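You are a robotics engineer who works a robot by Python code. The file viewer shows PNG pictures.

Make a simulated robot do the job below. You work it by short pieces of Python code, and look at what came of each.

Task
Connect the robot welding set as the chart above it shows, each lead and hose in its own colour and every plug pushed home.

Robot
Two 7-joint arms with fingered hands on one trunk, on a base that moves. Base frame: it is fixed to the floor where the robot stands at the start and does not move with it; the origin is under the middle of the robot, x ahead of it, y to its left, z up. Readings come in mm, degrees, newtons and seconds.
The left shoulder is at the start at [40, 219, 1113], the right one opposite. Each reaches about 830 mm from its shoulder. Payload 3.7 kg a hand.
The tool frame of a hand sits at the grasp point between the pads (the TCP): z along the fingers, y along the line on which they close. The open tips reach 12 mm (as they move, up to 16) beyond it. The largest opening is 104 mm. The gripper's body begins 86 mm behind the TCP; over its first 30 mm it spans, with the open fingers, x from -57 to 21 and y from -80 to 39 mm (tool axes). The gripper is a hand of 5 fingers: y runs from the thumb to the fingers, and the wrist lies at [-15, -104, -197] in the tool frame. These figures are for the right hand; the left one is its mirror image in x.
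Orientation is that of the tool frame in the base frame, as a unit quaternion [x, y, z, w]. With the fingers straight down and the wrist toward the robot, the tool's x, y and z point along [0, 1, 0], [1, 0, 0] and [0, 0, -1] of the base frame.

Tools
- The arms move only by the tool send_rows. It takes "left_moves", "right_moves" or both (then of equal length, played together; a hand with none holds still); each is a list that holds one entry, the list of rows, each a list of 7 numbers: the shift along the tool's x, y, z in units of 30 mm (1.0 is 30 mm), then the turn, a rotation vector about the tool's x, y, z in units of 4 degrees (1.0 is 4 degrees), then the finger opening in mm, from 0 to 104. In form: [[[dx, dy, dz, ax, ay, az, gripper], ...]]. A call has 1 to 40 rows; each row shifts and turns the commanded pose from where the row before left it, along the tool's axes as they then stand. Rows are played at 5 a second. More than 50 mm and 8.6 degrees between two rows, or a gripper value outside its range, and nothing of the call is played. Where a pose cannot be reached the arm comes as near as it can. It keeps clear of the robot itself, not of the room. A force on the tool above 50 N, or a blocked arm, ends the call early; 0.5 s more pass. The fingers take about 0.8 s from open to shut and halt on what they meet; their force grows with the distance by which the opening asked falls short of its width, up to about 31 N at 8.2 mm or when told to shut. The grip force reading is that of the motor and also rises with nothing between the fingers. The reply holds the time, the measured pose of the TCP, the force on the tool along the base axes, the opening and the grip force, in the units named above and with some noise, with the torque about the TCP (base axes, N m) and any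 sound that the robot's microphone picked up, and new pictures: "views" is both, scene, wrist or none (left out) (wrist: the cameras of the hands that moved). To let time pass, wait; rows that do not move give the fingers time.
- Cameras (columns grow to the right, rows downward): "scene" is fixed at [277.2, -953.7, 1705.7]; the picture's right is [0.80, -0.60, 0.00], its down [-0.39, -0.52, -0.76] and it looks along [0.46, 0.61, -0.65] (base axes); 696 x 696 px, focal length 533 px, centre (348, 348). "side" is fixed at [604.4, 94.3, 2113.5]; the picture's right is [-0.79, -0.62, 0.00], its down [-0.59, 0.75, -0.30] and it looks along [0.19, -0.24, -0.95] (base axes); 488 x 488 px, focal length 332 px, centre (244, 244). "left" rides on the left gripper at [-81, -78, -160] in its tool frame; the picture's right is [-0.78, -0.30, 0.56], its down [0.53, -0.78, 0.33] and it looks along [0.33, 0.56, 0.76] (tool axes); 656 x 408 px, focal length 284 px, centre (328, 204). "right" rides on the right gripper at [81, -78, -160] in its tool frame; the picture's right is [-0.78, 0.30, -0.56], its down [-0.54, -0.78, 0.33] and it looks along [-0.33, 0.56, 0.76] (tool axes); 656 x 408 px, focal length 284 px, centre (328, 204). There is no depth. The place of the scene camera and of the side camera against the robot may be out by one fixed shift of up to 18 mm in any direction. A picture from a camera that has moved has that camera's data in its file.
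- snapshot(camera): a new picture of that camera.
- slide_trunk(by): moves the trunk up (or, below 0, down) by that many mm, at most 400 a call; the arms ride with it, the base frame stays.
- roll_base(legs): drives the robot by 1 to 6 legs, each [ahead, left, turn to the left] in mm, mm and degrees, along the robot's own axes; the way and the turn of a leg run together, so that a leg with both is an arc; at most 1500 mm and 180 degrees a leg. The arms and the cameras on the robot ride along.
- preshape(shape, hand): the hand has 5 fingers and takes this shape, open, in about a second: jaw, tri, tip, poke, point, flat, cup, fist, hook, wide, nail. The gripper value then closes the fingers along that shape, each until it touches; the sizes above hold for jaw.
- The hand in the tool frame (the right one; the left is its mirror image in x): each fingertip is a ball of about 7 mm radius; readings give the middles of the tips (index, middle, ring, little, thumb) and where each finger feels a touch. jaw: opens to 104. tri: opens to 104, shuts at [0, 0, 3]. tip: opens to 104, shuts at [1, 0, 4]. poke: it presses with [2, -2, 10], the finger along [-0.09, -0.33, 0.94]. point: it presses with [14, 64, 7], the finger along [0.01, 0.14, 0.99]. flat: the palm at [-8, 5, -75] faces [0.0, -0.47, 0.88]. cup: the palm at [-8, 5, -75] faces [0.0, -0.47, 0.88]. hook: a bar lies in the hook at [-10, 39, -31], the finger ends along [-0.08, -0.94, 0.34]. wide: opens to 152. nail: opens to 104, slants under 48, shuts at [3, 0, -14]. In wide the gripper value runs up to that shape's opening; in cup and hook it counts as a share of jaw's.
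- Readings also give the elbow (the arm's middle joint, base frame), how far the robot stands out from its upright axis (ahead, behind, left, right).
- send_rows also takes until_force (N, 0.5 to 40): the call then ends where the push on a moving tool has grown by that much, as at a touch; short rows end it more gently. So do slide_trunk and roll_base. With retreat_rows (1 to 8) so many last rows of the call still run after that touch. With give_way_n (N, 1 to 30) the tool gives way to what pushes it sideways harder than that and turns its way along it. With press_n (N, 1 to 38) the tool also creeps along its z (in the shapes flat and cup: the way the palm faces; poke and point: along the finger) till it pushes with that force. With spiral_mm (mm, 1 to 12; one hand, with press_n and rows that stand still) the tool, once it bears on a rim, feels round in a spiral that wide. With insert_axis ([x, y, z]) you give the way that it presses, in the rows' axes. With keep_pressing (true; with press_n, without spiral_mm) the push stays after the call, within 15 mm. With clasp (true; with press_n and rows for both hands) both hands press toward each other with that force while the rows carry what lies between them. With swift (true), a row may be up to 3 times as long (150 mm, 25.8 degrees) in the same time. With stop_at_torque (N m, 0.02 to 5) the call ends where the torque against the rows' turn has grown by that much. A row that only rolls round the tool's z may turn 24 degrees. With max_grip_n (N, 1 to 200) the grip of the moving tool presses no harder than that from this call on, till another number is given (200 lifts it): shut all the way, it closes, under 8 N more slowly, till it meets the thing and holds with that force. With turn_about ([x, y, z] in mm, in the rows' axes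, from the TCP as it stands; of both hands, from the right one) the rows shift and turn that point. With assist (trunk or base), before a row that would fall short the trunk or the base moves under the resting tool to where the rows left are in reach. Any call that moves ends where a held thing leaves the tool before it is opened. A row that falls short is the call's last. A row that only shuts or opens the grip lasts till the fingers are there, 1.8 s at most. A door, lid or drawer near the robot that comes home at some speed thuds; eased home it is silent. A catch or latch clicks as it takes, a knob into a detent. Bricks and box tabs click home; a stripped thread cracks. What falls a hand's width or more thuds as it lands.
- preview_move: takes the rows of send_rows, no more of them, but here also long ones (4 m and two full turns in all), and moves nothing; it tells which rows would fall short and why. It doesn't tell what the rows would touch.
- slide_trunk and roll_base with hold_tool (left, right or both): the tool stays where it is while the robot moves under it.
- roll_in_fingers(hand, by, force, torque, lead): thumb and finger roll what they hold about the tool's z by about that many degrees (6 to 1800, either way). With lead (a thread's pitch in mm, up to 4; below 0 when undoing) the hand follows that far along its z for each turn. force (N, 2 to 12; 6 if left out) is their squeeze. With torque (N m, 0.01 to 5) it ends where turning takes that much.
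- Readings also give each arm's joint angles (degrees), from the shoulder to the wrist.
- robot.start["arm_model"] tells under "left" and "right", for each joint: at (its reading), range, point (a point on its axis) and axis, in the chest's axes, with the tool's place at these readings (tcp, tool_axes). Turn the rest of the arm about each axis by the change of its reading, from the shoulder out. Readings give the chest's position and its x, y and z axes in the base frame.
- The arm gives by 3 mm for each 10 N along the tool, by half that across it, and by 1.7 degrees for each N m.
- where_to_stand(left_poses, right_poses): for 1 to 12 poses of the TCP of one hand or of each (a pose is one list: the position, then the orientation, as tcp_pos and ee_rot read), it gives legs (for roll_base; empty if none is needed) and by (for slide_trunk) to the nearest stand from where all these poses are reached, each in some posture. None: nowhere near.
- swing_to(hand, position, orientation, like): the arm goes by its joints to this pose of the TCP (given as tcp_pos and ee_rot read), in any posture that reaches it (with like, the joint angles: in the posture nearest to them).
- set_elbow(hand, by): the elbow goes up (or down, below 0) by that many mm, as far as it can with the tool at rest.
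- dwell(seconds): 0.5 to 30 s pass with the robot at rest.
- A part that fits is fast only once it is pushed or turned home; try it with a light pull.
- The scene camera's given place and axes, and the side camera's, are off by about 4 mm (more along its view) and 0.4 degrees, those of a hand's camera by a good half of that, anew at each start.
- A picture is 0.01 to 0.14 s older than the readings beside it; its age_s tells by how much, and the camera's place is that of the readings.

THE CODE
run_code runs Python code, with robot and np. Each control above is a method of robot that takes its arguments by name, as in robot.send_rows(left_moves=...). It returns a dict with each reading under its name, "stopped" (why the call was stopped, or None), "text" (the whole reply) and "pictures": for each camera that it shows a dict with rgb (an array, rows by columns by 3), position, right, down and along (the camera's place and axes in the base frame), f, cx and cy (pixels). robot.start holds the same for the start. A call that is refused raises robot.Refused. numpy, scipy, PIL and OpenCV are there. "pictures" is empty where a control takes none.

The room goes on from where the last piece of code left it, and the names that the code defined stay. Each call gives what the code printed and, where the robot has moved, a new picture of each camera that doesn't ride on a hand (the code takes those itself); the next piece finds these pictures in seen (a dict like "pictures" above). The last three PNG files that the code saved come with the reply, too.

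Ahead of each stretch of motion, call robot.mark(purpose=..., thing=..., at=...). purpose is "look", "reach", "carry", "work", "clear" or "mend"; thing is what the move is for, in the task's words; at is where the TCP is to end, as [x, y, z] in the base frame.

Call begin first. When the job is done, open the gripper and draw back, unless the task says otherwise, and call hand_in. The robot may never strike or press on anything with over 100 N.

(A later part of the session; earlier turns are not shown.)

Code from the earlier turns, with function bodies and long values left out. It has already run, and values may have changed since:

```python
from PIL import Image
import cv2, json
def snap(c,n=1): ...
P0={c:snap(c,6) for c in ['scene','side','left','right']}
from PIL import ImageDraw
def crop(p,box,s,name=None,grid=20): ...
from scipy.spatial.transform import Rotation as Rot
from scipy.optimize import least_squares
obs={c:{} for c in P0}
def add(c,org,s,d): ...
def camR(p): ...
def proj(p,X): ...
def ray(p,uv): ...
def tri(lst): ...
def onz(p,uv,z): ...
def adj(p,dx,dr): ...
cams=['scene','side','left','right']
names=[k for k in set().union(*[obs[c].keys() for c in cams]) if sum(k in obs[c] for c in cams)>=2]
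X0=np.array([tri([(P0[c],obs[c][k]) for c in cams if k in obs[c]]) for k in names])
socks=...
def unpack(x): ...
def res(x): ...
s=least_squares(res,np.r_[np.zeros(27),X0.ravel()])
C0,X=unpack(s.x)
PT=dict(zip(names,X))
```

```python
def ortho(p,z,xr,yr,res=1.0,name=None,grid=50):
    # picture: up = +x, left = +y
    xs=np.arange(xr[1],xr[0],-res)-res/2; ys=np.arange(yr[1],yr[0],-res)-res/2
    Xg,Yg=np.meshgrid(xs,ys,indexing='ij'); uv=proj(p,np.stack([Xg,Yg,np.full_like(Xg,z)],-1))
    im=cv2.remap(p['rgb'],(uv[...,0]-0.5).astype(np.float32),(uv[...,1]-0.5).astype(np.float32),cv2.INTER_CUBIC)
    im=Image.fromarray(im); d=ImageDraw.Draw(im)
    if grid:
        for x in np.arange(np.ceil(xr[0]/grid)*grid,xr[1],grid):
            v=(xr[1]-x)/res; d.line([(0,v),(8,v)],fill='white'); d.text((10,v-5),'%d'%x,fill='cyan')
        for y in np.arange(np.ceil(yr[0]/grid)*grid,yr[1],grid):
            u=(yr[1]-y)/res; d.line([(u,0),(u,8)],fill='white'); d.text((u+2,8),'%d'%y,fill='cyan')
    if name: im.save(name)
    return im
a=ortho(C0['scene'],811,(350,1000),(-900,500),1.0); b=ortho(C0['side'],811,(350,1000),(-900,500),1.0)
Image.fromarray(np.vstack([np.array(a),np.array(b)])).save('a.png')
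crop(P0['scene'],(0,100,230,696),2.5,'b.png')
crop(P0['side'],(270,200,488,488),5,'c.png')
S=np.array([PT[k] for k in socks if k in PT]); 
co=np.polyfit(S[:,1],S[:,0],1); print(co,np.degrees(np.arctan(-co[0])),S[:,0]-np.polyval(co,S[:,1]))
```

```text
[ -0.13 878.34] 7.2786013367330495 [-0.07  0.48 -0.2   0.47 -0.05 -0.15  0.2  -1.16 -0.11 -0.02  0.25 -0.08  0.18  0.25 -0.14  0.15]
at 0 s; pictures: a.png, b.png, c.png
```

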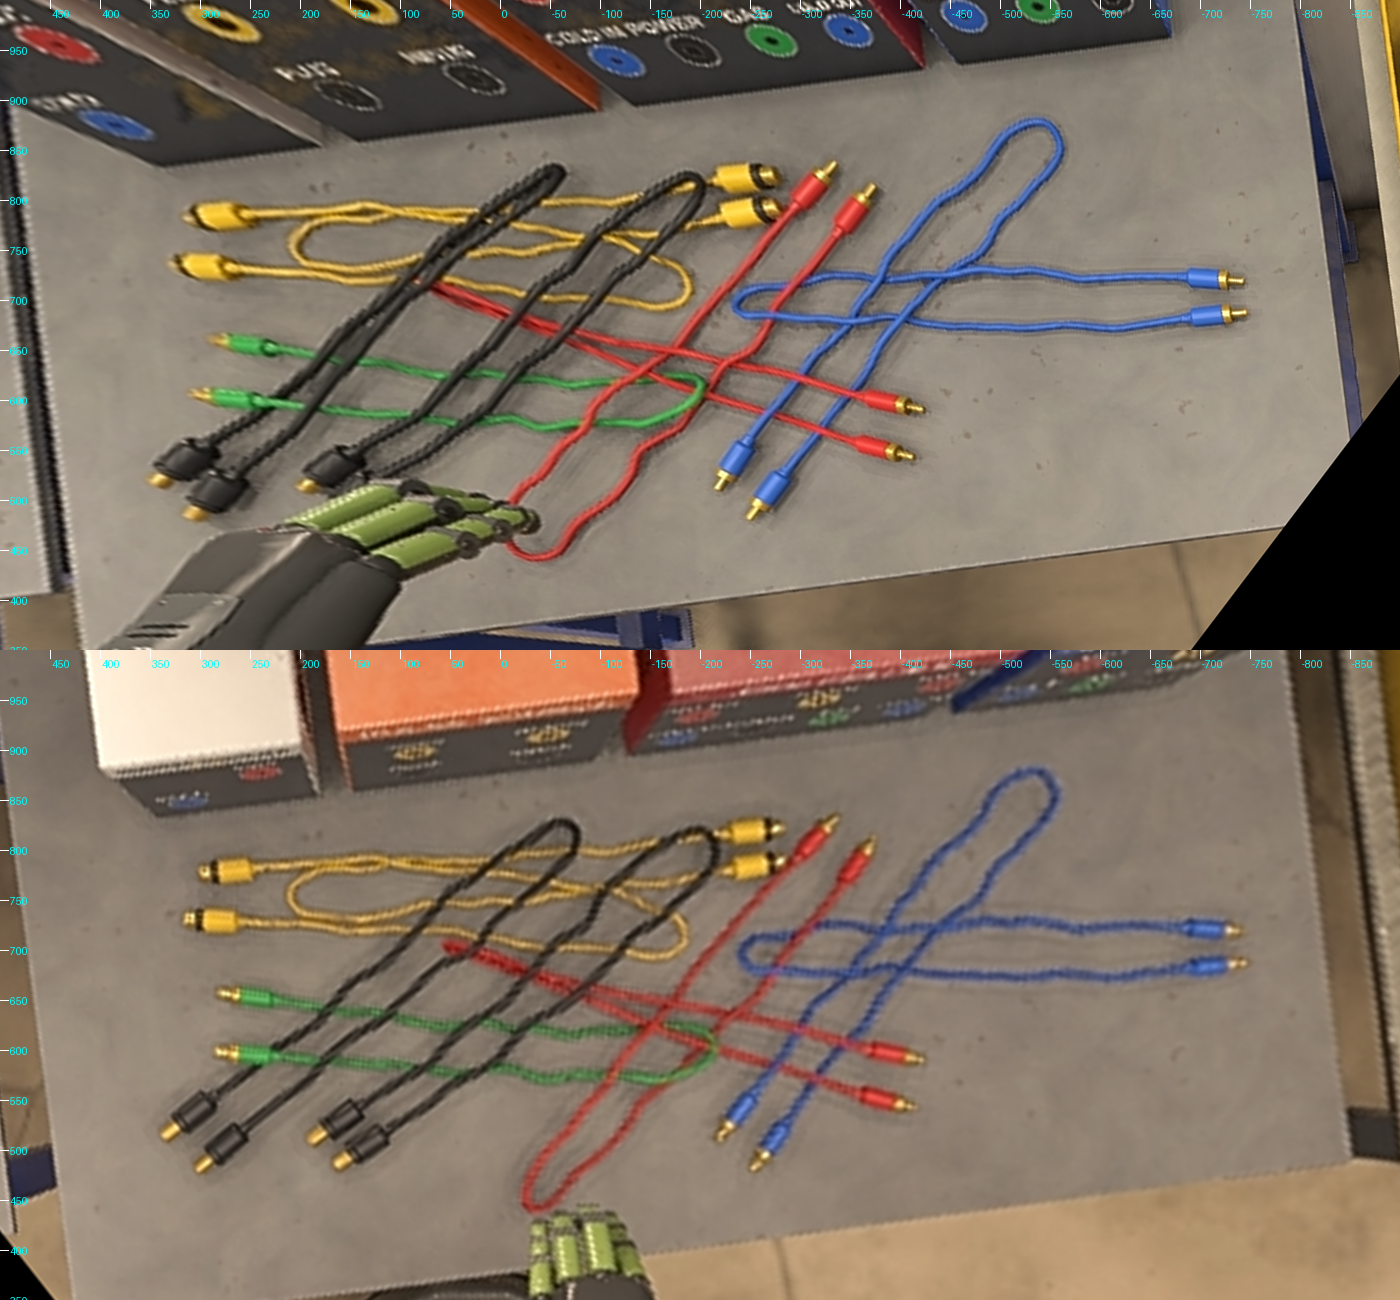

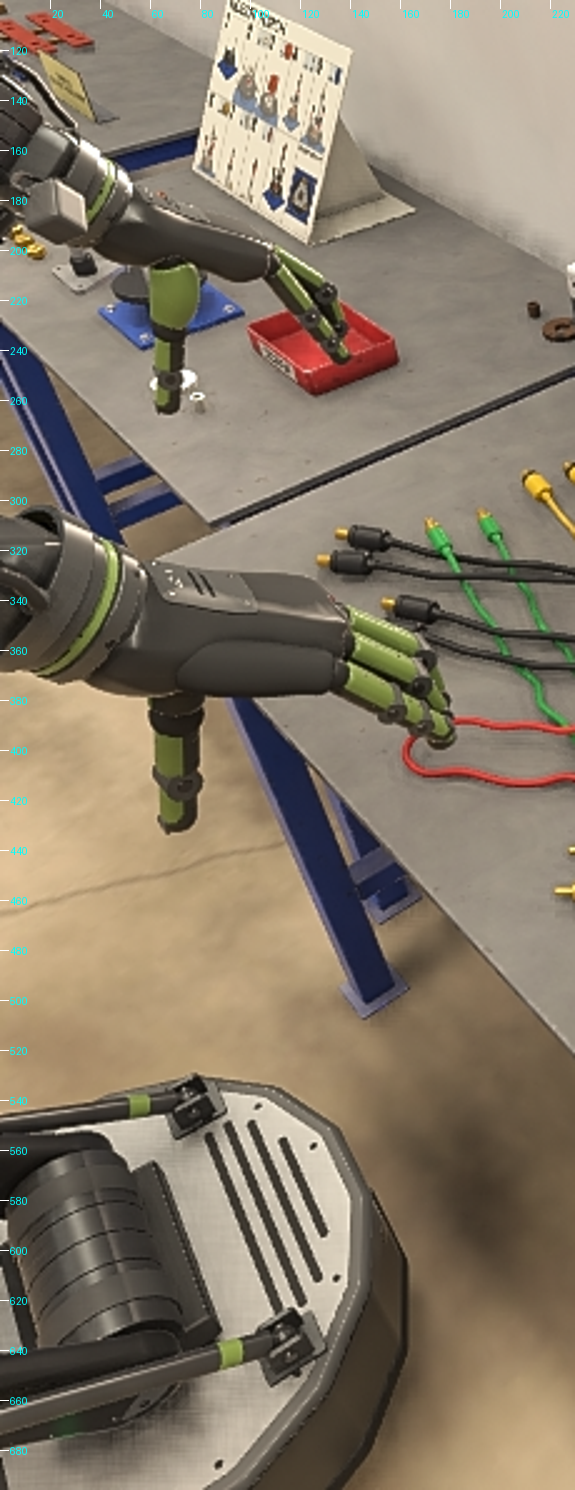

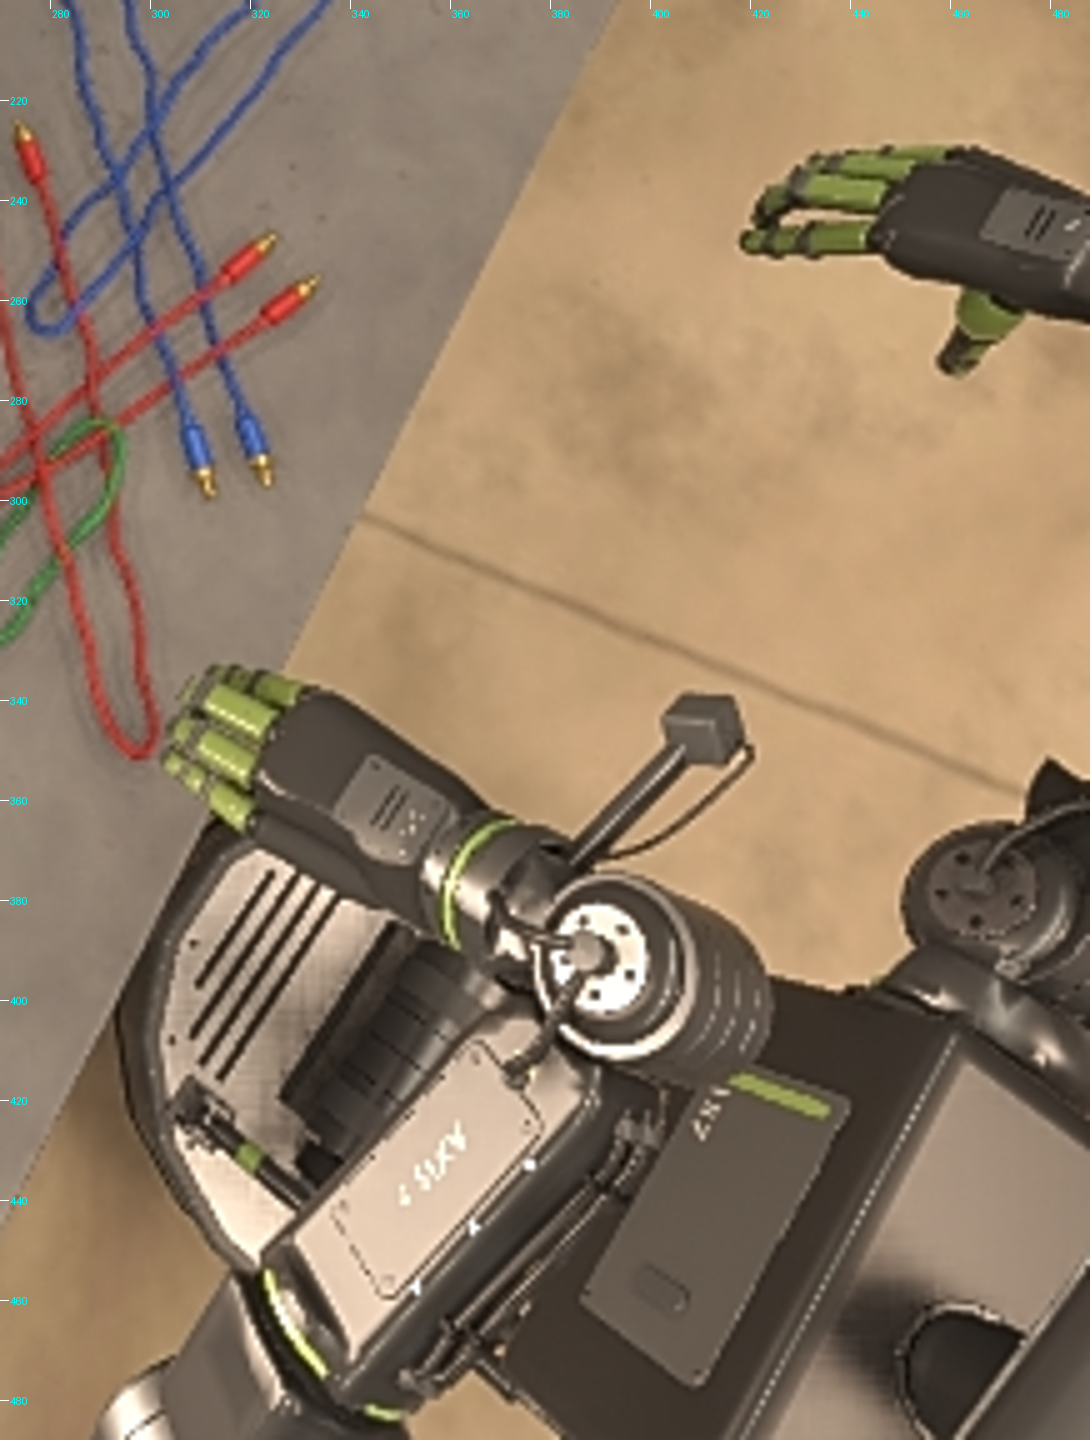

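```python
AM=robot.start['arm_model']
def rotm(a,deg):
    a=np.asarray(a,float); a=a/np.linalg.norm(a); t=np.radians(deg); K=np.array([[0,-a[2],a[1]],[a[2],0,-a[0]],[-a[1],a[0],0]])
    return np.eye(3)+np.sin(t)*K+(1-np.cos(t))*K@K
ARM={h:dict(at=np.array(AM[h]['at']),rg=np.array(AM[h]['range']),pt=np.array(AM[h]['point']),ax=np.array(AM[h]['axis']),tcp=np.array(AM[h]['tcp']),R=Rot.from_matrix(np.array(AM[h]['tool_axes']).T).as_matrix()) for h in ['left','right']}
def fk(h,q,full=False):
    A=ARM[h]; R=np.eye(3); t=np.zeros(3); pts=[];axs=[]
    for i in range(7):
        pts.append(R@A['pt'][i]+t); axs.append(R@A['ax'][i])
        Ri=rotm(A['ax'][i],q[i]-A['at'][i]); ti=A['pt'][i]-Ri@A['pt'][i]
        t=R@ti+t; R=R@Ri
    if full: return R@A['tcp']+t,R@A['R'],np.array(pts),np.array(axs)
    return R@A['tcp']+t,R@A['R']
def ik(h,p,R,q0,it=60,center=0.0):
    A=ARM[h]; q=np.array(q0,float); lo=A['rg'][:,0]+2; hi=A['rg'][:,1]-2; mid=(lo+hi)/2
    for k in range(it):
        pp,RR,pts,axs=fk(h,q,True)
        e=np.r_[p-pp,200*Rot.from_matrix(R@RR.T).as_rotvec()]
        if np.linalg.norm(e)<0.05 and (center==0 or k>15): break
        J=np.vstack([np.cross(axs,pp-pts).T,200*axs.T])
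        free=np.ones(7,bool)
        for _ in range(3):
            Jf=J*free; Ji=Jf.T@np.linalg.inv(Jf@Jf.T+100*np.eye(6)); dq=Ji@e
            if center and k<it-15: dq+=(np.diag(free*1.0)-Ji@Jf)@(-center*((q-mid)/(hi-mid))**3)
            qn=q+np.degrees(dq); bad=((qn<lo)&(q<=lo+1e-6))|((qn>hi)&(q>=hi-1e-6))
            if not (bad&free).any(): break
            free&=~bad
        m=np.abs(dq).max(); 
        if m>0.3: dq*=0.3/m
        q=np.clip(q+np.degrees(dq),lo,hi)
    pp,RR=fk(h,q); return q,np.linalg.norm(np.r_[p-pp,200*Rot.from_matrix(R@RR.T).as_rotvec()])
for h in ARM:
    p,R,pts,axs=fk(h,ARM[h]['at'],True); print(h,np.linalg.norm(pts[3]-pts[1]),np.linalg.norm(pts[5]-pts[3]),R.T@(pts[5]-p),R.T@axs[6])
YAW=7.28
N=np.array([np.cos(np.radians(YAW)),np.sin(np.radians(YAW)),0]); T=np.array([-N[1],N[0],0]); Z=np.array([0,0,1.])
UP=np.mean(S@N); print('panel u',UP)
def onpanel(p,uv):
    d=ray(p,uv); return p['position']+d*(UP-p['position']@N)/(d@N)
for k in socks:
    L=[onpanel(C0[c],obs[c][k]) for c in cams if k in obs[c]]
    print(k,[(round(x@T,1),round(x[2],1)) for x in L])
# bench legs and base outline
for nm,uv,z in [('leg',(150,497),0),('leg2',(158,462),0),('basefront',(164,620),120),('basefront',(150,600),260),('base',(85,531),260),('edge',(110,390),803),('edge',(380,690),803),('corner',(62,320),803),('corner',(655,440),803)]:
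    x=onz(C0['scene'],uv,z); print(nm,x,x@N,x@T)
for uv in [(255,708),(300,690),(258,718)]:
    x=onz(C0['right'],(uv[0],uv[1]-408),0); print(x,x@N,x@T)
crop(P0['right'],(220,230,420,380),5,'a.png')
```

```text
left 317.7449763568261 293.51235067710525 [  14.94 -104.5  -197.25] [ 0.  -0.6 -0.8]
right 317.8259901266729 293.50512772352033 [ -15.02 -104.44 -197.24] [-0.   0.6  0.8]
panel u 871.2488869113894
cHOT [(np.float64(116.2), np.float64(948.1))]
cCOLD [(np.float64(196.3), np.float64(863.5))]
FEED [(np.float64(-24.0), np.float64(948.4)), (np.float64(-24.1), np.float64(948.3))]
ROBOT [(np.float64(-144.6), np.float64(948.4)), (np.float64(-144.1), np.float64(949.0))]
PLUS [(np.float64(-24.7), np.float64(863.1)), (np.float64(-24.8), np.float64(862.9))]
MINUS [(np.float64(-144.6), np.float64(864.1)), (np.float64(-143.9), np.float64(863.2))]
HOTOUT [(np.float64(-278.7), np.float64(948.2)), (np.float64(-278.7), np.float64(948.9))]
COLDIN [(np.float64(-278.6), np.float64(863.7)), (np.float64(-278.7), np.float64(863.6)), (np.float64(-278.8), np.float64(863.4))]
POWER [(np.float64(-352.3), np.float64(864.4)), (np.float64(-352.0), np.float64(864.3)), (np.float64(-351.6), np.float64(864.3))]
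CONTROL [(np.float64(-388.2), np.float64(948.1)), (np.float64(-389.5), np.float64(949.1)), (np.float64(-388.9), np.float64(948.7))]
fGAS [(np.float64(-426.1), np.float64(863.9)), (np.float64(-426.1), np.float64(863.4)), (np.float64(-426.1), np.float64(863.6))]
HOTIN [(np.float64(-499.0), np.float64(948.1)), (np.float64(-498.8), np.float64(949.0))]
COLDOUT [(np.float64(-499.0), np.float64(863.7)), (np.float64(-498.5), np.float64(864.0)), (np.float64(-499.1), np.float64(863.8))]
wHOT [(np.float64(-628.8), np.float64(948.6)), (np.float64(-629.0), np.float64(948.2))]
wCOLD [(np.float64(-608.8), np.float64(864.4)), (np.float64(-608.7), np.float64(863.9))]
wGAS [(np.float64(-678.9), np.float64(863.9)), (np.float64(-678.6), np.float64(864.0))]
SIGNAL [(np.float64(-728.8), np.float64(948.9)), (np.float64(-729.1), np.float64(948.4))]
WORK [(np.float64(-748.8), np.float64(863.9)), (np.float64(-748.4), np.float64(864.4))]
leg [375.37 392.61   0.  ] 422.09939910207174 341.8750513178351
leg2 [460.59 527.61   0.  ] 523.7342988865886 464.9869536707517
basefront [ 245.81 -120.51  120.  ] 228.5632065090546 -150.68288665086902
basefront [ 238.56 -123.08  260.  ] 221.04364913209673 -152.3174914432196
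base [161.88 188.9  260.  ] 184.51168280854912 166.86536805907267
edge [361.65  94.17 803.  ] 370.66533109220785 47.582192742834366
edge [ 471.07 -770.24  803.  ] 369.66677894314597 -823.7259741385413
corner [346.86 445.71 803.  ] 400.53970229961027 398.16167561784397
corner [1242.69 -763.47  803.  ] 1135.922055955286 -914.78613168379
[ 542.94 -774.76    0.  ] 440.3892750898617 -837.313778882739
[ 724.46 -960.99    0.  ] 596.8467669084275 -1045.0447008079584
[ 508.71 -808.74    0.  ] 402.12801675991017 -866.6798262768419
at 0 s; pictures: a.png
```

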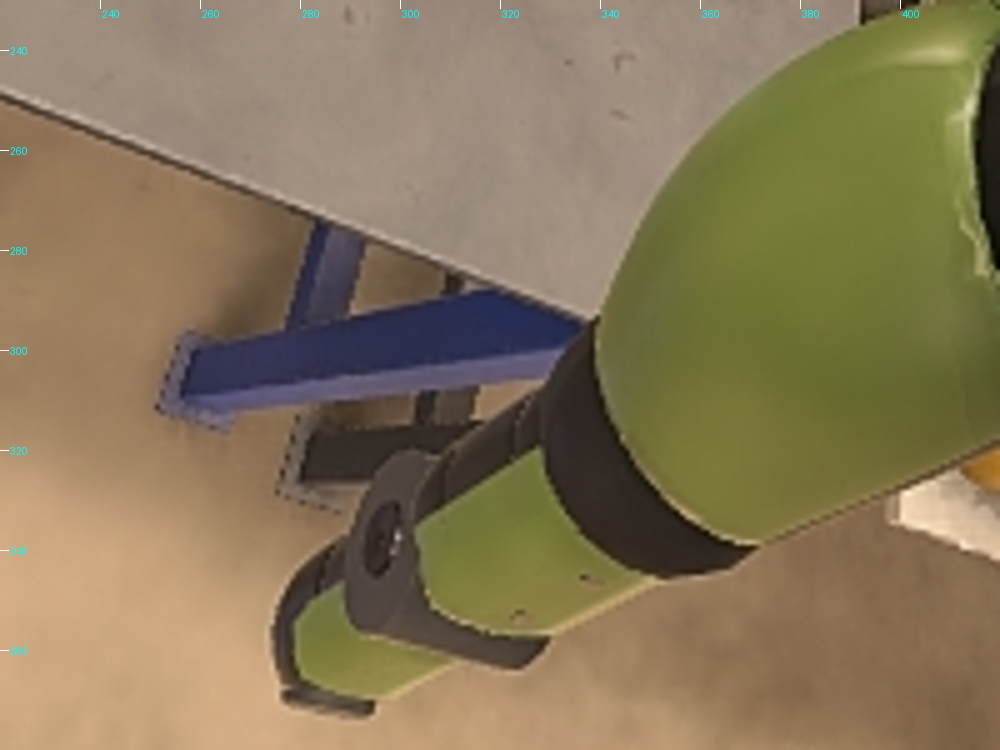

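```python
robot.mark(purpose="reach",thing="blue hose plug",at=[684,-700,813])
r=robot.preshape(shape='tip',hand='right'); print(r['text'])
Q={c:snap(c,4) for c in cams}
crop(Q['scene'],(0,280,220,460),6,'a.png')
crop(Q['side'],(400,210,488,300),10,'b.png',10)
crop(Q['right'],(230,100,656,408),3,'c.png')
```

```text
time: 0.9
left_tcp_pos: [424.8, -38.8, 1218.9]
left_ee_rot: [0.707, 0.707, 0.0, -0.002]
left_contact_force: [0.0, 0.1, 0.5]
left_ft_torque: [-0.02, -0.02, -0.02]
left_gripper_width: 103.7
left_grasp_force: 0.1
left_shape: jaw
left_fingertips: [[-6.3, 58.1, 2.7], [10.6, 59.6, 3.8], [28.6, 60.0, 0.1], [43.5, 57.3, -18.3], [0.4, -59.4, 1.9]]
left_joint angles: [122.1, 7.4, -69.5, 84.8, 83.1, -109.3, 75.5]
left_elbow: [306.2, 240.7, 1288.0]
right_tcp_pos: [322.7, -428.6, 1219.8]
right_ee_rot: [0.707, 0.707, 0.0, 0.0]
right_contact_force: [-0.2, -0.4, -0.1]
right_ft_torque: [-0.02, -0.02, -0.01]
right_gripper_width: 102.9
right_grasp_force: 0.0
right_shape: tip
right_fingertips: [[0.7, 57.7, 3.4], [-9.1, -2.8, -42.4], [-25.3, -7.8, -50.8], [-36.9, -8.6, -56.0], [0.2, -59.2, 2.1]]
right_joint angles: [26.9, 112.5, 17.4, 101.6, 113.0, -91.5, 17.4]
right_elbow: [-3.6, -509.9, 1234.9]
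trunk travel left (down, up): [-350.0, 121.0]
robot x, y, heading: [1.8, 0.4, 0.0]
stands out: [500.0, 374.0, 307.0, 584.0]
chest position: [1.2, -1.7, 1110.9]
chest axes: [[1.0, 0.0, -0.0006], [0.0, 1.0, 0.0021], [0.0006, -0.0021, 1.0]]
at 1 s; pictures: scene, side, a.png, b.png, c.png
```

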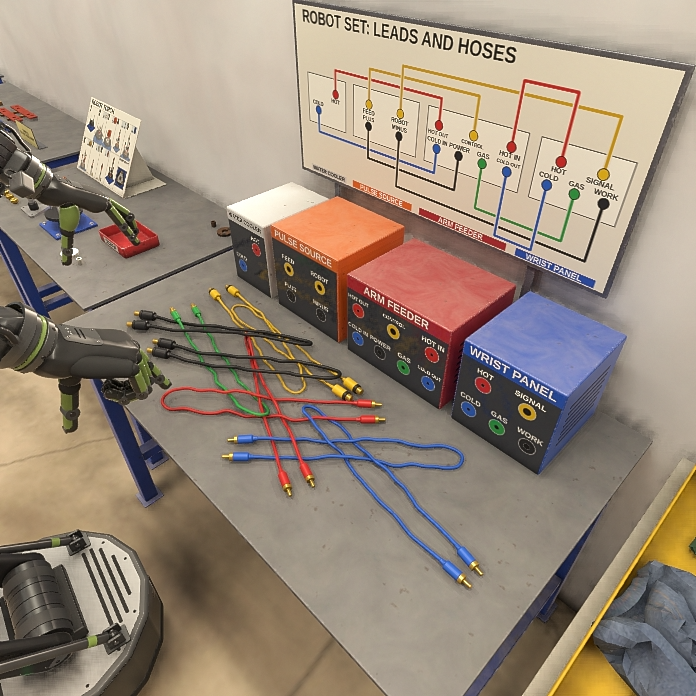

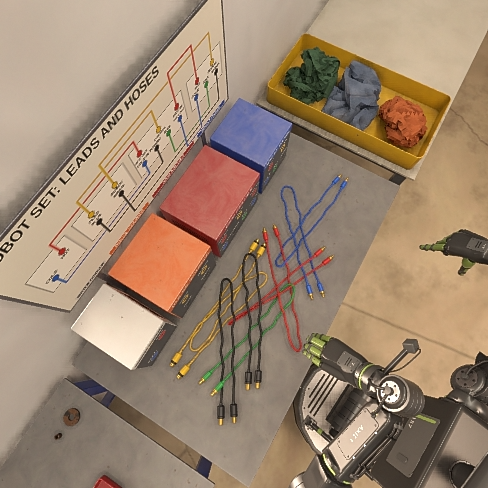

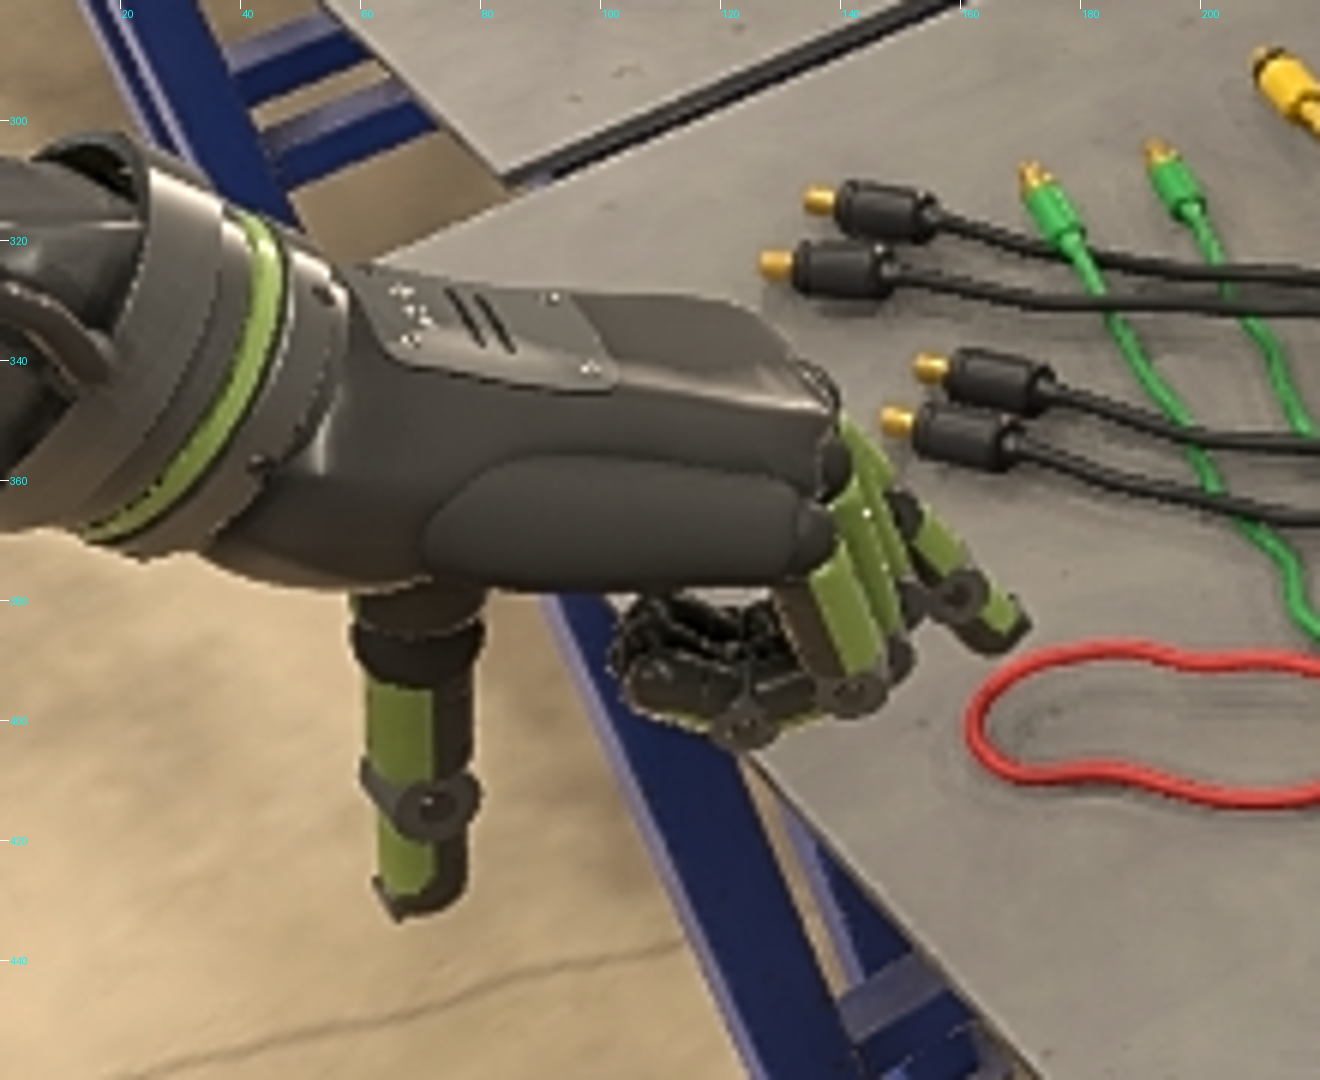

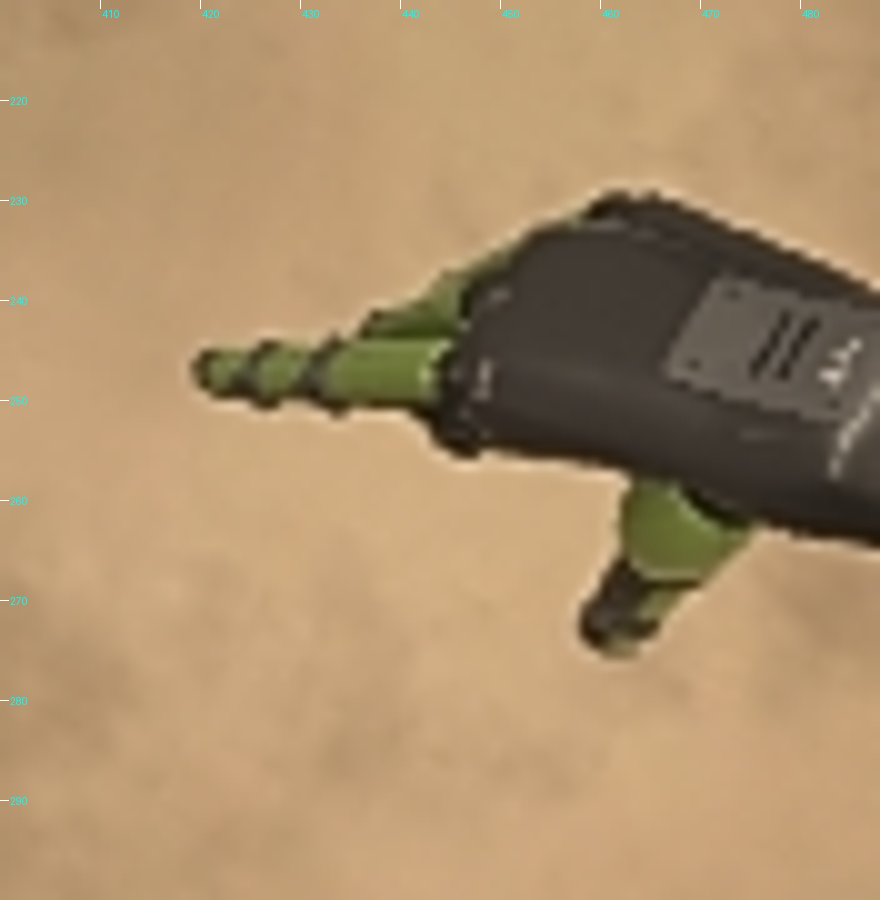

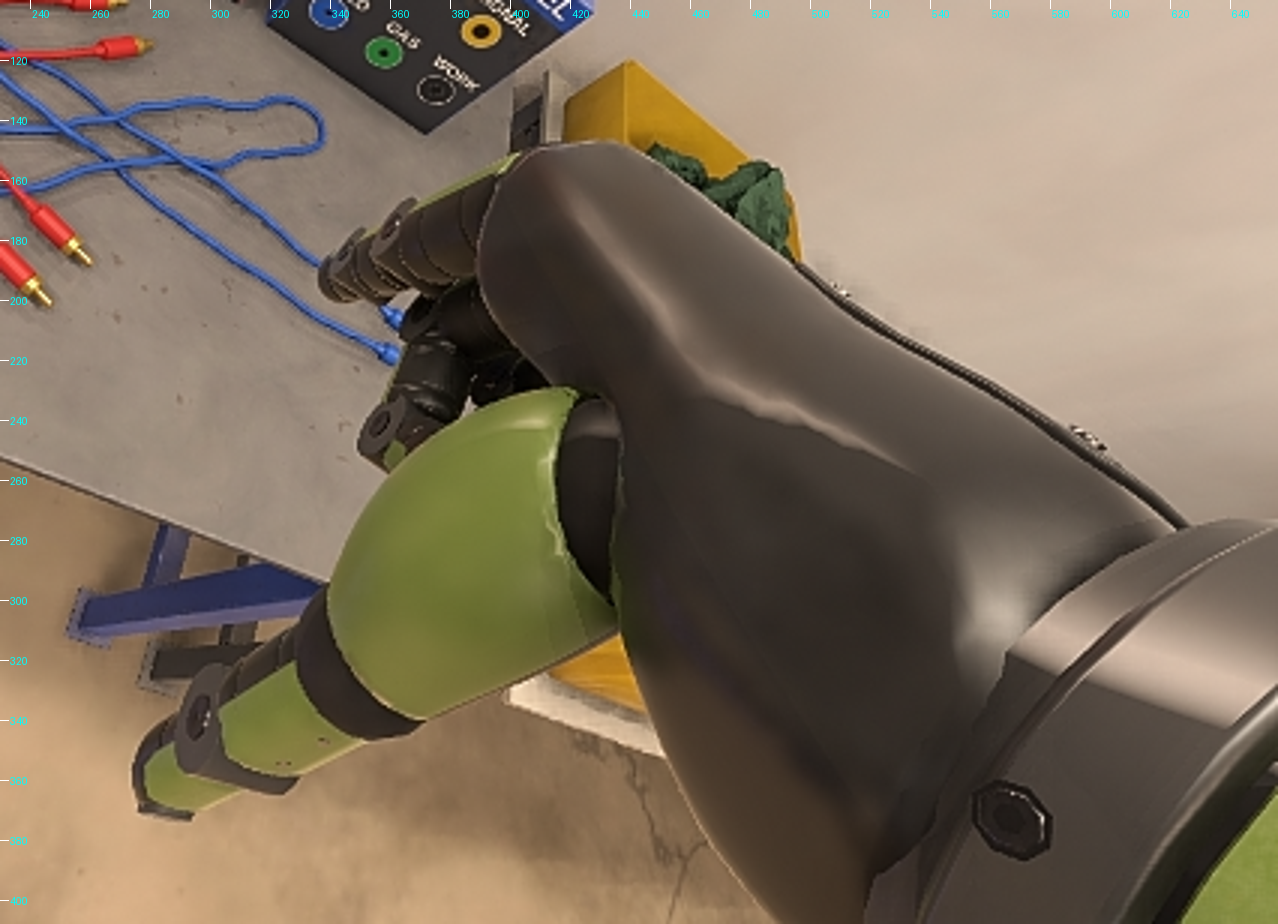

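```python
TZ=803.5
def W(u,v,z): return u*N+v*T+z*Z
def uvz(x): return np.array([x@N,x@T,x[2]])
SV=dict(cHOT=116.2,cCOLD=196.2,FEED=-24.2,ROBOT=-144.2,PLUS=-24.3,MINUS=-144.2,HOTOUT=-278.7,COLDIN=-278.7,POWER=-352.1,CONTROL=-388.8,fGAS=-425.6,HOTIN=-498.8,COLDOUT=-498.8,wHOT=-628.8,wCOLD=-608.8,wGAS=-678.8,SIGNAL=-728.8,WORK=-748.8)
upper=['cHOT','FEED','ROBOT','HOTOUT','CONTROL','HOTIN','wHOT','SIGNAL']
SK={k:W(UP,v,948.6 if k in upper else 863.7) for k,v in SV.items()}
PL=dict(kA1=(540,305,133),kA2=(507,273,133),kB1=(533,158,139),kB2=(507,132,140),g1=(596,242,86),g2=(653,244,83),yA1=(729,280,86),yA2=(780,265,92),yB1=(818,-250,-84),yB2=(785,-250,-86),rA1=(808,-312,-42),rA2=(784,-355,-38),rB1=(551,-379,-104),rB2=(597,-385,-101),bA1=(540,-240,144),bA2=(512,-275,144),bB1=(684,-706,-85),bB2=(722,-705,-92))
def gR(h,typ,th,al):
    a=np.array([np.cos(np.radians(th)),np.sin(np.radians(th)),0]); s,c=np.sin(np.radians(al)),np.cos(np.radians(al))
    z=s*a-c*Z; f=c*a+s*Z; x=f if (h=='right')==(typ=='I') else -f
    return np.array([x,np.cross(z,x),z]).T
def toChest(b,p,R):
    Rb=rotm(Z,b[2]); o=W(b[0],b[1],b[3] if len(b)>3 else 1111); return Rb.T@(p-o),Rb.T@R
def margin(h,q):
    A=ARM[h]; m=np.minimum(q-A['rg'][:,0],A['rg'][:,1]-q); return m
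SEED={'right':[[20,40,0,80,0,0,0],[40,80,0,80,60,-60,0],[30,30,30,80,-60,60,0],list(ARM['right']['at'])],'left':[[20,40,0,80,0,0,0],[40,80,0,80,-60,-60,0],[30,30,-30,80,60,60,0],list(ARM['left']['at'])]}
for h in ARM:
    for q in ([0,0,0,2,0,0,0],[30,0,0,2,0,0,0],[0,30,0,2,0,0,0],[0,0,0,90,0,0,0],[0,0,30,90,0,0,0],[0,0,0,90,0,40,0]):
        p,R,pts,axs=fk(h,q,True); print(h,q,'elbow',pts[3].round(),'wrist',pts[5].round(),'tcp',p.round(),'y',R[:,1],'z',R[:,2])
```

```text
left [0, 0, 0, 2, 0, 0, 0] elbow [  60.  221. -317.] wrist [  50.  220. -610.] tcp [  23.  205. -832.] y [ 0.82 -0.   -0.57] z [-0.57 -0.   -0.82]
left [30, 0, 0, 2, 0, 0, 0] elbow [ 215.  221. -264.] wrist [ 354.  220. -523.] tcp [ 441.  205. -729.] y [ 1.   -0.   -0.09] z [-0.09 -0.   -1.  ]
left [0, 30, 0, 2, 0, 0, 0] elbow [  60.  380. -275.] wrist [  50.  526. -529.] tcp [  23.  623. -729.] y [ 0.82  0.29 -0.5 ] z [-0.57  0.41 -0.71]
left [0, 0, 0, 90, 0, 0, 0] elbow [  60.  221. -317.] wrist [ 352.  221. -337.] tcp [ 573.  206. -372.] y [0.6 0.  0.8] z [ 0.8 -0.  -0.6]
left [0, 0, 30, 90, 0, 0, 0] elbow [  57.  231. -317.] wrist [ 311.  377. -337.] tcp [ 509.  474. -372.] y [0.52 0.3  0.8 ] z [ 0.69  0.4  -0.6 ]
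left [0, 0, 0, 90, 0, 40, 0] elbow [  60.  221. -317.] wrist [ 352.  221. -337.] tcp [ 544.  206. -222.] y [-0.05  0.    1.  ] z [1.   0.   0.05]
right [0, 0, 0, 2, 0, 0, 0] elbow [  60. -217. -316.] wrist [  50. -218. -609.] tcp [  23. -203. -831.] y [ 0.82 -0.   -0.57] z [-0.57 -0.   -0.82]
right [30, 0, 0, 2, 0, 0, 0] elbow [ 215. -217. -263.] wrist [ 354. -218. -522.] tcp [ 441. -203. -728.] y [ 1.   -0.   -0.09] z [-0.09 -0.   -1.  ]
right [0, 30, 0, 2, 0, 0, 0] elbow [  59. -376. -273.] wrist [  50. -523. -527.] tcp [  22. -621. -726.] y [ 0.82 -0.29 -0.5 ] z [-0.57 -0.41 -0.71]
right [0, 0, 0, 90, 0, 0, 0] elbow [  60. -217. -316.] wrist [ 352. -217. -336.] tcp [ 573. -203. -371.] y [0.6 0.  0.8] z [ 0.8 -0.  -0.6]
right [0, 0, 30, 90, 0, 0, 0] elbow [  57. -227. -316.] wrist [ 310. -374. -336.] tcp [ 509. -471. -371.] y [ 0.52 -0.3   0.8 ] z [ 0.69 -0.4  -0.6 ]
right [0, 0, 0, 90, 0, 40, 0] elbow [  60. -217. -316.] wrist [ 352. -217. -336.] tcp [ 544. -202. -221.] y [-0.05  0.    1.  ] z [1.   0.   0.05]
at 1 s; pictures: none, as the robot has not moved
```

```python
import time
def swivel(h,p,R,sw,q0=None):
    # all postures for a tool pose (chest frame): elbow swivel sw (0 = elbow down, 90 = out, 180 = up)
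    A=ARM[h]; sh=A['pt'][1]; wl=A['R'].T@(A['pt'][5]-A['tcp']); w=p+R@wl
    d=w-sh; L=np.linalg.norm(d); 
    if L>606 or L<215: return None
    a,b=317.8,293.5; e=d/L; x=(a*a-b*b+L*L)/(2*L); rr=np.sqrt(max(a*a-x*x,1))
    dn=-Z+e*e[2]; dn/=np.linalg.norm(dn); out=np.cross(dn,e)*(1 if h=='right' else -1)
    el=sh+x*e+rr*(np.cos(np.radians(sw))*dn+np.sin(np.radians(sw))*out)
    fa=(w-el)/b; ax=R@np.array([0,0.602,0.798]); 
    return L,el,np.degrees(np.arccos(fa@ax))
def okpose(h,b,p,R):
    pc,Rc=toChest(b,p,R); best=None
    for sw in range(10,131,15):
        o=swivel(h,pc,Rc,sw)
        if o is None: return None
        if best is None or o[2]<best[2]: best=o+(sw,)
    return best if best[2]<100 else None
def rng(h,p,R,u=190):
    vs=[v for v in range(-800,301,25) if (lambda o:o is not None and 270<o[0]<590)(okpose(h,(u,v,YAW),p,R))]
    if not vs: return '-'
    seg=[];s=vs[0]
    for a,b in zip(vs,vs[1:]+[None]):
        if b!=a+25: seg.append('%d..%d'%(s,a)); s=b
    return ','.join(seg)
print(swivel('right',np.array([500,-217,-200.]),gR('right','I',90,0),90))
for k in socks:
    print('%-8s'%k,*['%s%s %-22s'%(h[0],t,rng(h,SK[k]-30*N,gR(h,t,YAW,35))) for h in ['left','right'] for t in 'IL'])
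for k,(x,y,th) in PL.items():
    print('%-8s'%k,*['%s%s %-22s'%(h[0],t,rng(h,np.array([x,y,814.]),gR(h,t,th,35))) for h in ['left','right'] for t in 'IL'])
```

```text
(np.float64(356.60222637094995), array([ 227.66, -472.75,   -1.06]), np.float64(69.57357731741128))
cHOT     lI -525..100              lL -275..275              rI 125..300               rL -50..300              
cCOLD    lI -425..175              lL -200..300              rI 200..300               rL 25..300               
FEED     lI -675..-25              lL -425..150              rI -25..300               rL -200..300             
ROBOT    lI -800..-150             lL -550..25               rI -150..300              rL -325..250             
PLUS     lI -650..-50              lL -425..125              rI 0..300                 rL -175..300             
MINUS    lI -775..-175             lL -525..0                rI -125..300              rL -300..250             
HOTOUT   lI -800..-275             lL -675..-125             rI -275..300              rL -450..125             
COLDIN   lI -800..-300             lL -675..-125             rI -275..300              rL -450..100             
POWER    lI -800..-375             lL -750..-200             rI -350..275              rL -500..25              
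CONTROL  lI -800..-400             lL -800..-225             rI -400..250              rL -550..0               
fGAS     lI -800..-450             lL -800..-275             rI -400..200              rL -575..-50             
HOTIN    lI -800..-500             lL -800..-325             rI -500..150              rL -675..-100            
COLDOUT  lI -800..-525             lL -800..-350             rI -475..125              rL -650..-125            
wHOT     lI -800..-625             lL -800..-475             rI -625..25               rL -800..-225            
wCOLD    lI -800..-625             lL -800..-450             rI -600..25               rL -775..-225            
wGAS     lI -800..-700             lL -800..-525             rI -675..-50              rL -800..-300            
SIGNAL   lI -800..-725             lL -800..-575             rI -725..-75              rL -800..-325            
WORK     lI -800..-775             lL -800..-600             rI -725..-125             rL -800..-375            
kA1      lI 0..175                 lL -600..200              rI -175..300              rL 175..300              
kA2      lI -150..250              lL -650..175              rI -225..300              rL 50..300               
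kB1      lI -250..150              lL -750..25               rI -325..300              rL 0..300                
kB2      lI -325..150              lL -800..25               rI -350..300              rL -75..300              
g1       lI -525..-275             lL -625..300              rI -225..300              rL -50..300              
g2       lI -425..-325             lL -600..300              rI -175..300              rL 25..300               
yA1      lI -                      lL -500..275              rI -100..300              rL -                     
yA2      lI -                      lL -475..175              rI -50..300               rL -                     
yB1      lI -800..-100             lL -                      rI -                      rL -375..300             
yB2      lI -800..-50              lL -                      rI -                      rL -400..300             
rA1      lI -800..-175             lL -650..-325             rI -150..175              rL -600..225             
rA2      lI -800..-200             lL -800..-275             rI -250..200              rL -675..200             
rB1      lI -800..-600,-425..0     lL -800..-200             rI -500..25               rL -500..-225,25..300    
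rB2      lI -800..-25              lL -800..-275             rI -400..-100             rL -550..300             
bA1      lI -725..-175             lL -800..-350             rI -725..225              rL -450..50              
bA2      lI -800..-175             lL -800..-350             rI -775..200              rL -525..75              
bB1      lI -800..-375             lL -800..-600             rI -200..-125             rL -800..25              
bB2      lI -800..-400             lL -800..-700             rI -                      rL -800..25
at 1 s; pictures: none, as the robot has not moved
```

```python
for uv in [(371,472),(384,450),(424,396),(450,397),(462,403),(418,486),(293,405),(300,380)]:
    print(uv,[onz(C0['side'],uv,z).round() for z in (150,750,850,950,1050,1150)])
im=crop(Q['side'],(280,340,488,488),6,None,20); d=ImageDraw.Draw(im)
for z,col in [(800,'red'),(950,'yellow'),(1110,'lime')]:
    pts=[(proj(C0['side'],[x,y,z])-[280,340])*6 for x,y in [(150,150),(150,-150),(0,-150),(0,150),(150,150)]]
    d.line([tuple(p) for p in pts],fill=col)
im.save('a.png')
print(robot.where_to_stand(right_poses=[list(SK['wCOLD']-30*N)+list(Rot.from_matrix(gR('right','L',YAW,35)).as_quat()),list(SK['SIGNAL']-30*N)+list(Rot.from_matrix(gR('right','L',YAW,35)).as_quat()),[684,-706,814]+list(Rot.from_matrix(gR('right','L',-85,35)).as_quat())]))
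```

```text
(371, 472) [array([-265.,  158.,  150.]), array([  2., 138., 750.]), array([ 46., 134., 850.]), array([ 91., 131., 950.]), array([ 135.,  127., 1050.]), array([ 180.,  124., 1150.])]
(384, 450) [array([-266.,   34.,  150.]), array([  1.,  51., 750.]), array([ 45.,  54., 850.]), array([ 90.,  57., 950.]), array([ 134.,   60., 1050.]), array([ 179.,   63., 1150.])]
(424, 396) [array([-304., -319.,  150.]), array([ -25., -193.,  750.]), array([  21., -172.,  850.]), array([  68., -151.,  950.]), array([ 114., -130., 1050.]), array([ 161., -109., 1150.])]
(450, 397) [array([-416., -401.,  150.]), array([-103., -250.,  750.]), array([ -50., -224.,  850.]), array([   2., -199.,  950.]), array([  54., -174., 1050.]), array([ 106., -149., 1150.])]
(462, 403) [array([-480., -414.,  150.]), array([-147., -259.,  750.]), array([ -92., -233.,  850.]), array([ -36., -207.,  950.]), array([  19., -181., 1050.]), array([  75., -155., 1150.])]
(418, 486) [array([-481.,   65.,  150.]), array([-148.,   73.,  750.]), array([-92.,  74., 850.]), array([-37.,  76., 950.]), array([  19.,   77., 1050.]), array([  74.,   78., 1150.])]
(293, 405) [array([224., 151., 150.]), array([340., 133., 750.]), array([360., 130., 850.]), array([379., 127., 950.]), array([ 399.,  124., 1050.]), array([ 418.,  120., 1150.])]
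(300, 380) [array([266.,  27., 150.]), array([370.,  47., 750.]), array([387.,  50., 850.]), array([404.,  53., 950.]), array([ 421.,   57., 1050.]), array([ 438.,   60., 1150.])]
{'stopped': None, 'text': 'legs: [[375.0, -300.0, 0.0]]\nby: 100.0', 'legs': [[375.0, -300.0, 0.0]], 'by': 100.0, 'pictures': {}}
at 1 s; pictures: scene, side, a.png
```

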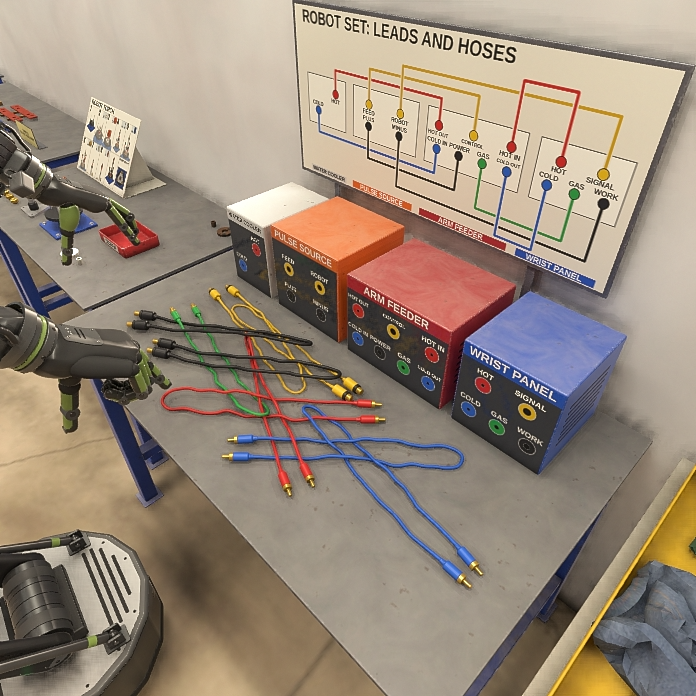

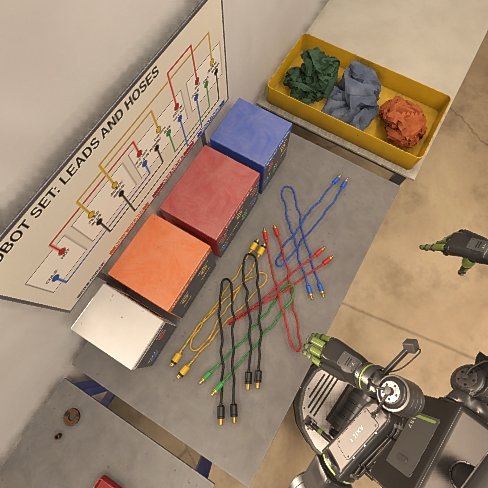

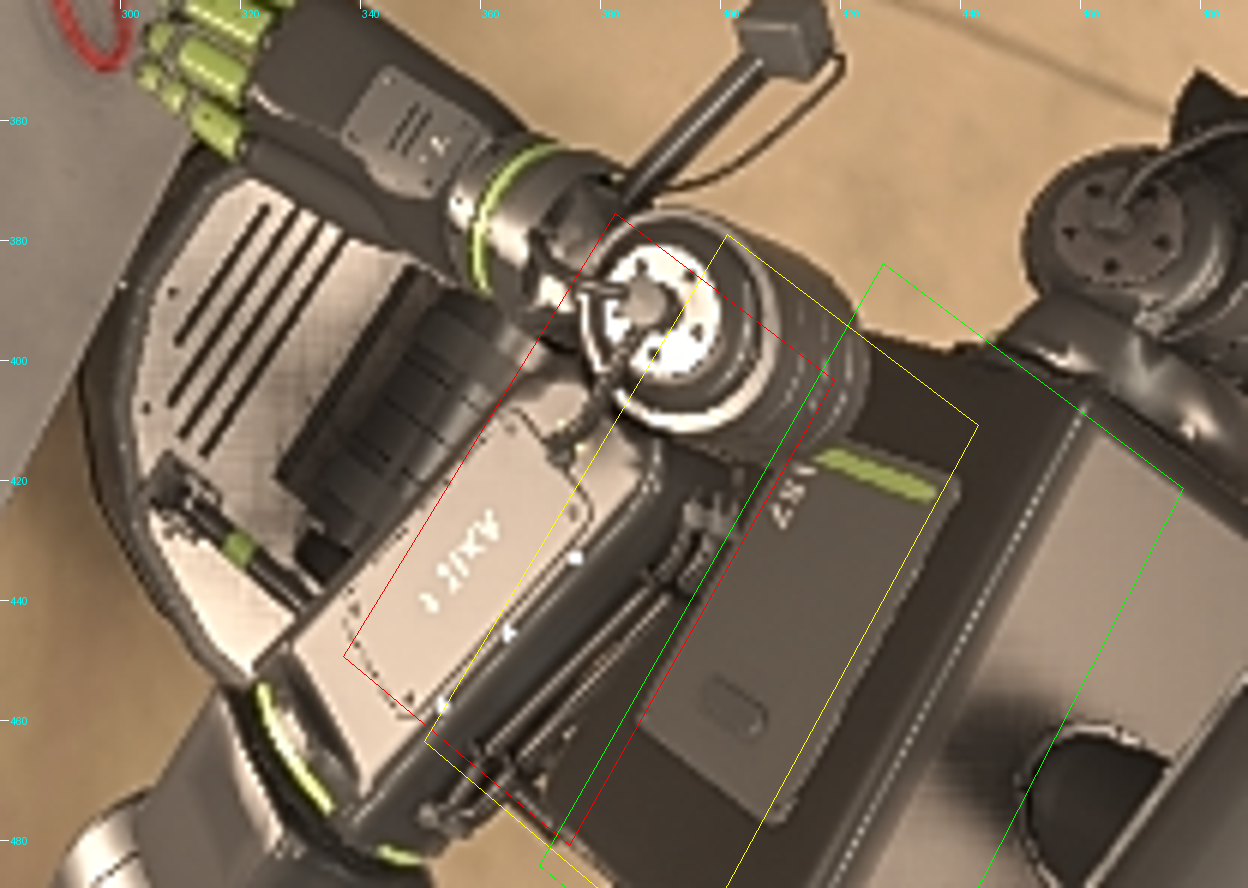

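```python
ST={}
def upd(r,show=True,h=None):
    ST.update({k:v for k,v in r.items() if k!='pictures'})
    if show:
        print('t',r.get('time'),'stopped:',r.get('stopped'))
        for hh in ([h] if h else ['left','right']):
            if hh+'_tcp_pos' in r:
                print(' ',hh,'uvz',uvz(np.array(r[hh+'_tcp_pos'])),'F',uvz(np.array(r[hh+'_contact_force'])),'w',r[hh+'_gripper_width'],'g',r[hh+'_grasp_force'],'q',r[hh+'_joint angles'],'elb',uvz(np.array(r[hh+'_elbow'])).round())
        std=('time','left_','right_','trunk travel','robot x','stands out','chest ')
        for l in r['text'].split('\n'):
            if not l.startswith(std) or 'touch' in l or 'mean' in l: print('  |',l)
    return r
def pose(h): return np.array(ST[h+'_tcp_pos']),Rot.from_quat(ST[h+'_ee_rot']).as_matrix()
robot.mark(purpose="reach",thing="blue hose plug",at=[684,-700,813])
r=upd(robot.roll_base(legs=[[223,-387,7.3]])); print(r['robot x, y, heading'],uvz(np.array(r['chest position'])),r['stands out'])
```

```text
t 4.1 stopped: None
  left uvz [ 622.96 -438.48 1217.9 ] F [-0.12 -0.19  0.8 ] w 103.7 g 0.1 q [122.1, 7.3, -69.5, 84.8, 83.0, -109.3, 75.5] elb [ 507. -157. 1287.]
  right uvz [ 518.64 -825.78 1217.9 ] F [ 0.31 -0.75  0.2 ] w 103.9 g 0.1 q [26.9, 112.4, 17.3, 101.6, 113.0, -91.5, 17.3] elb [ 195. -901. 1233.]
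[246.0, -365.6, 7.0] [ 199.22 -397.65 1112.3 ] [501.0, 374.0, 305.0, 585.0]
at 4 s; pictures: scene, side
```

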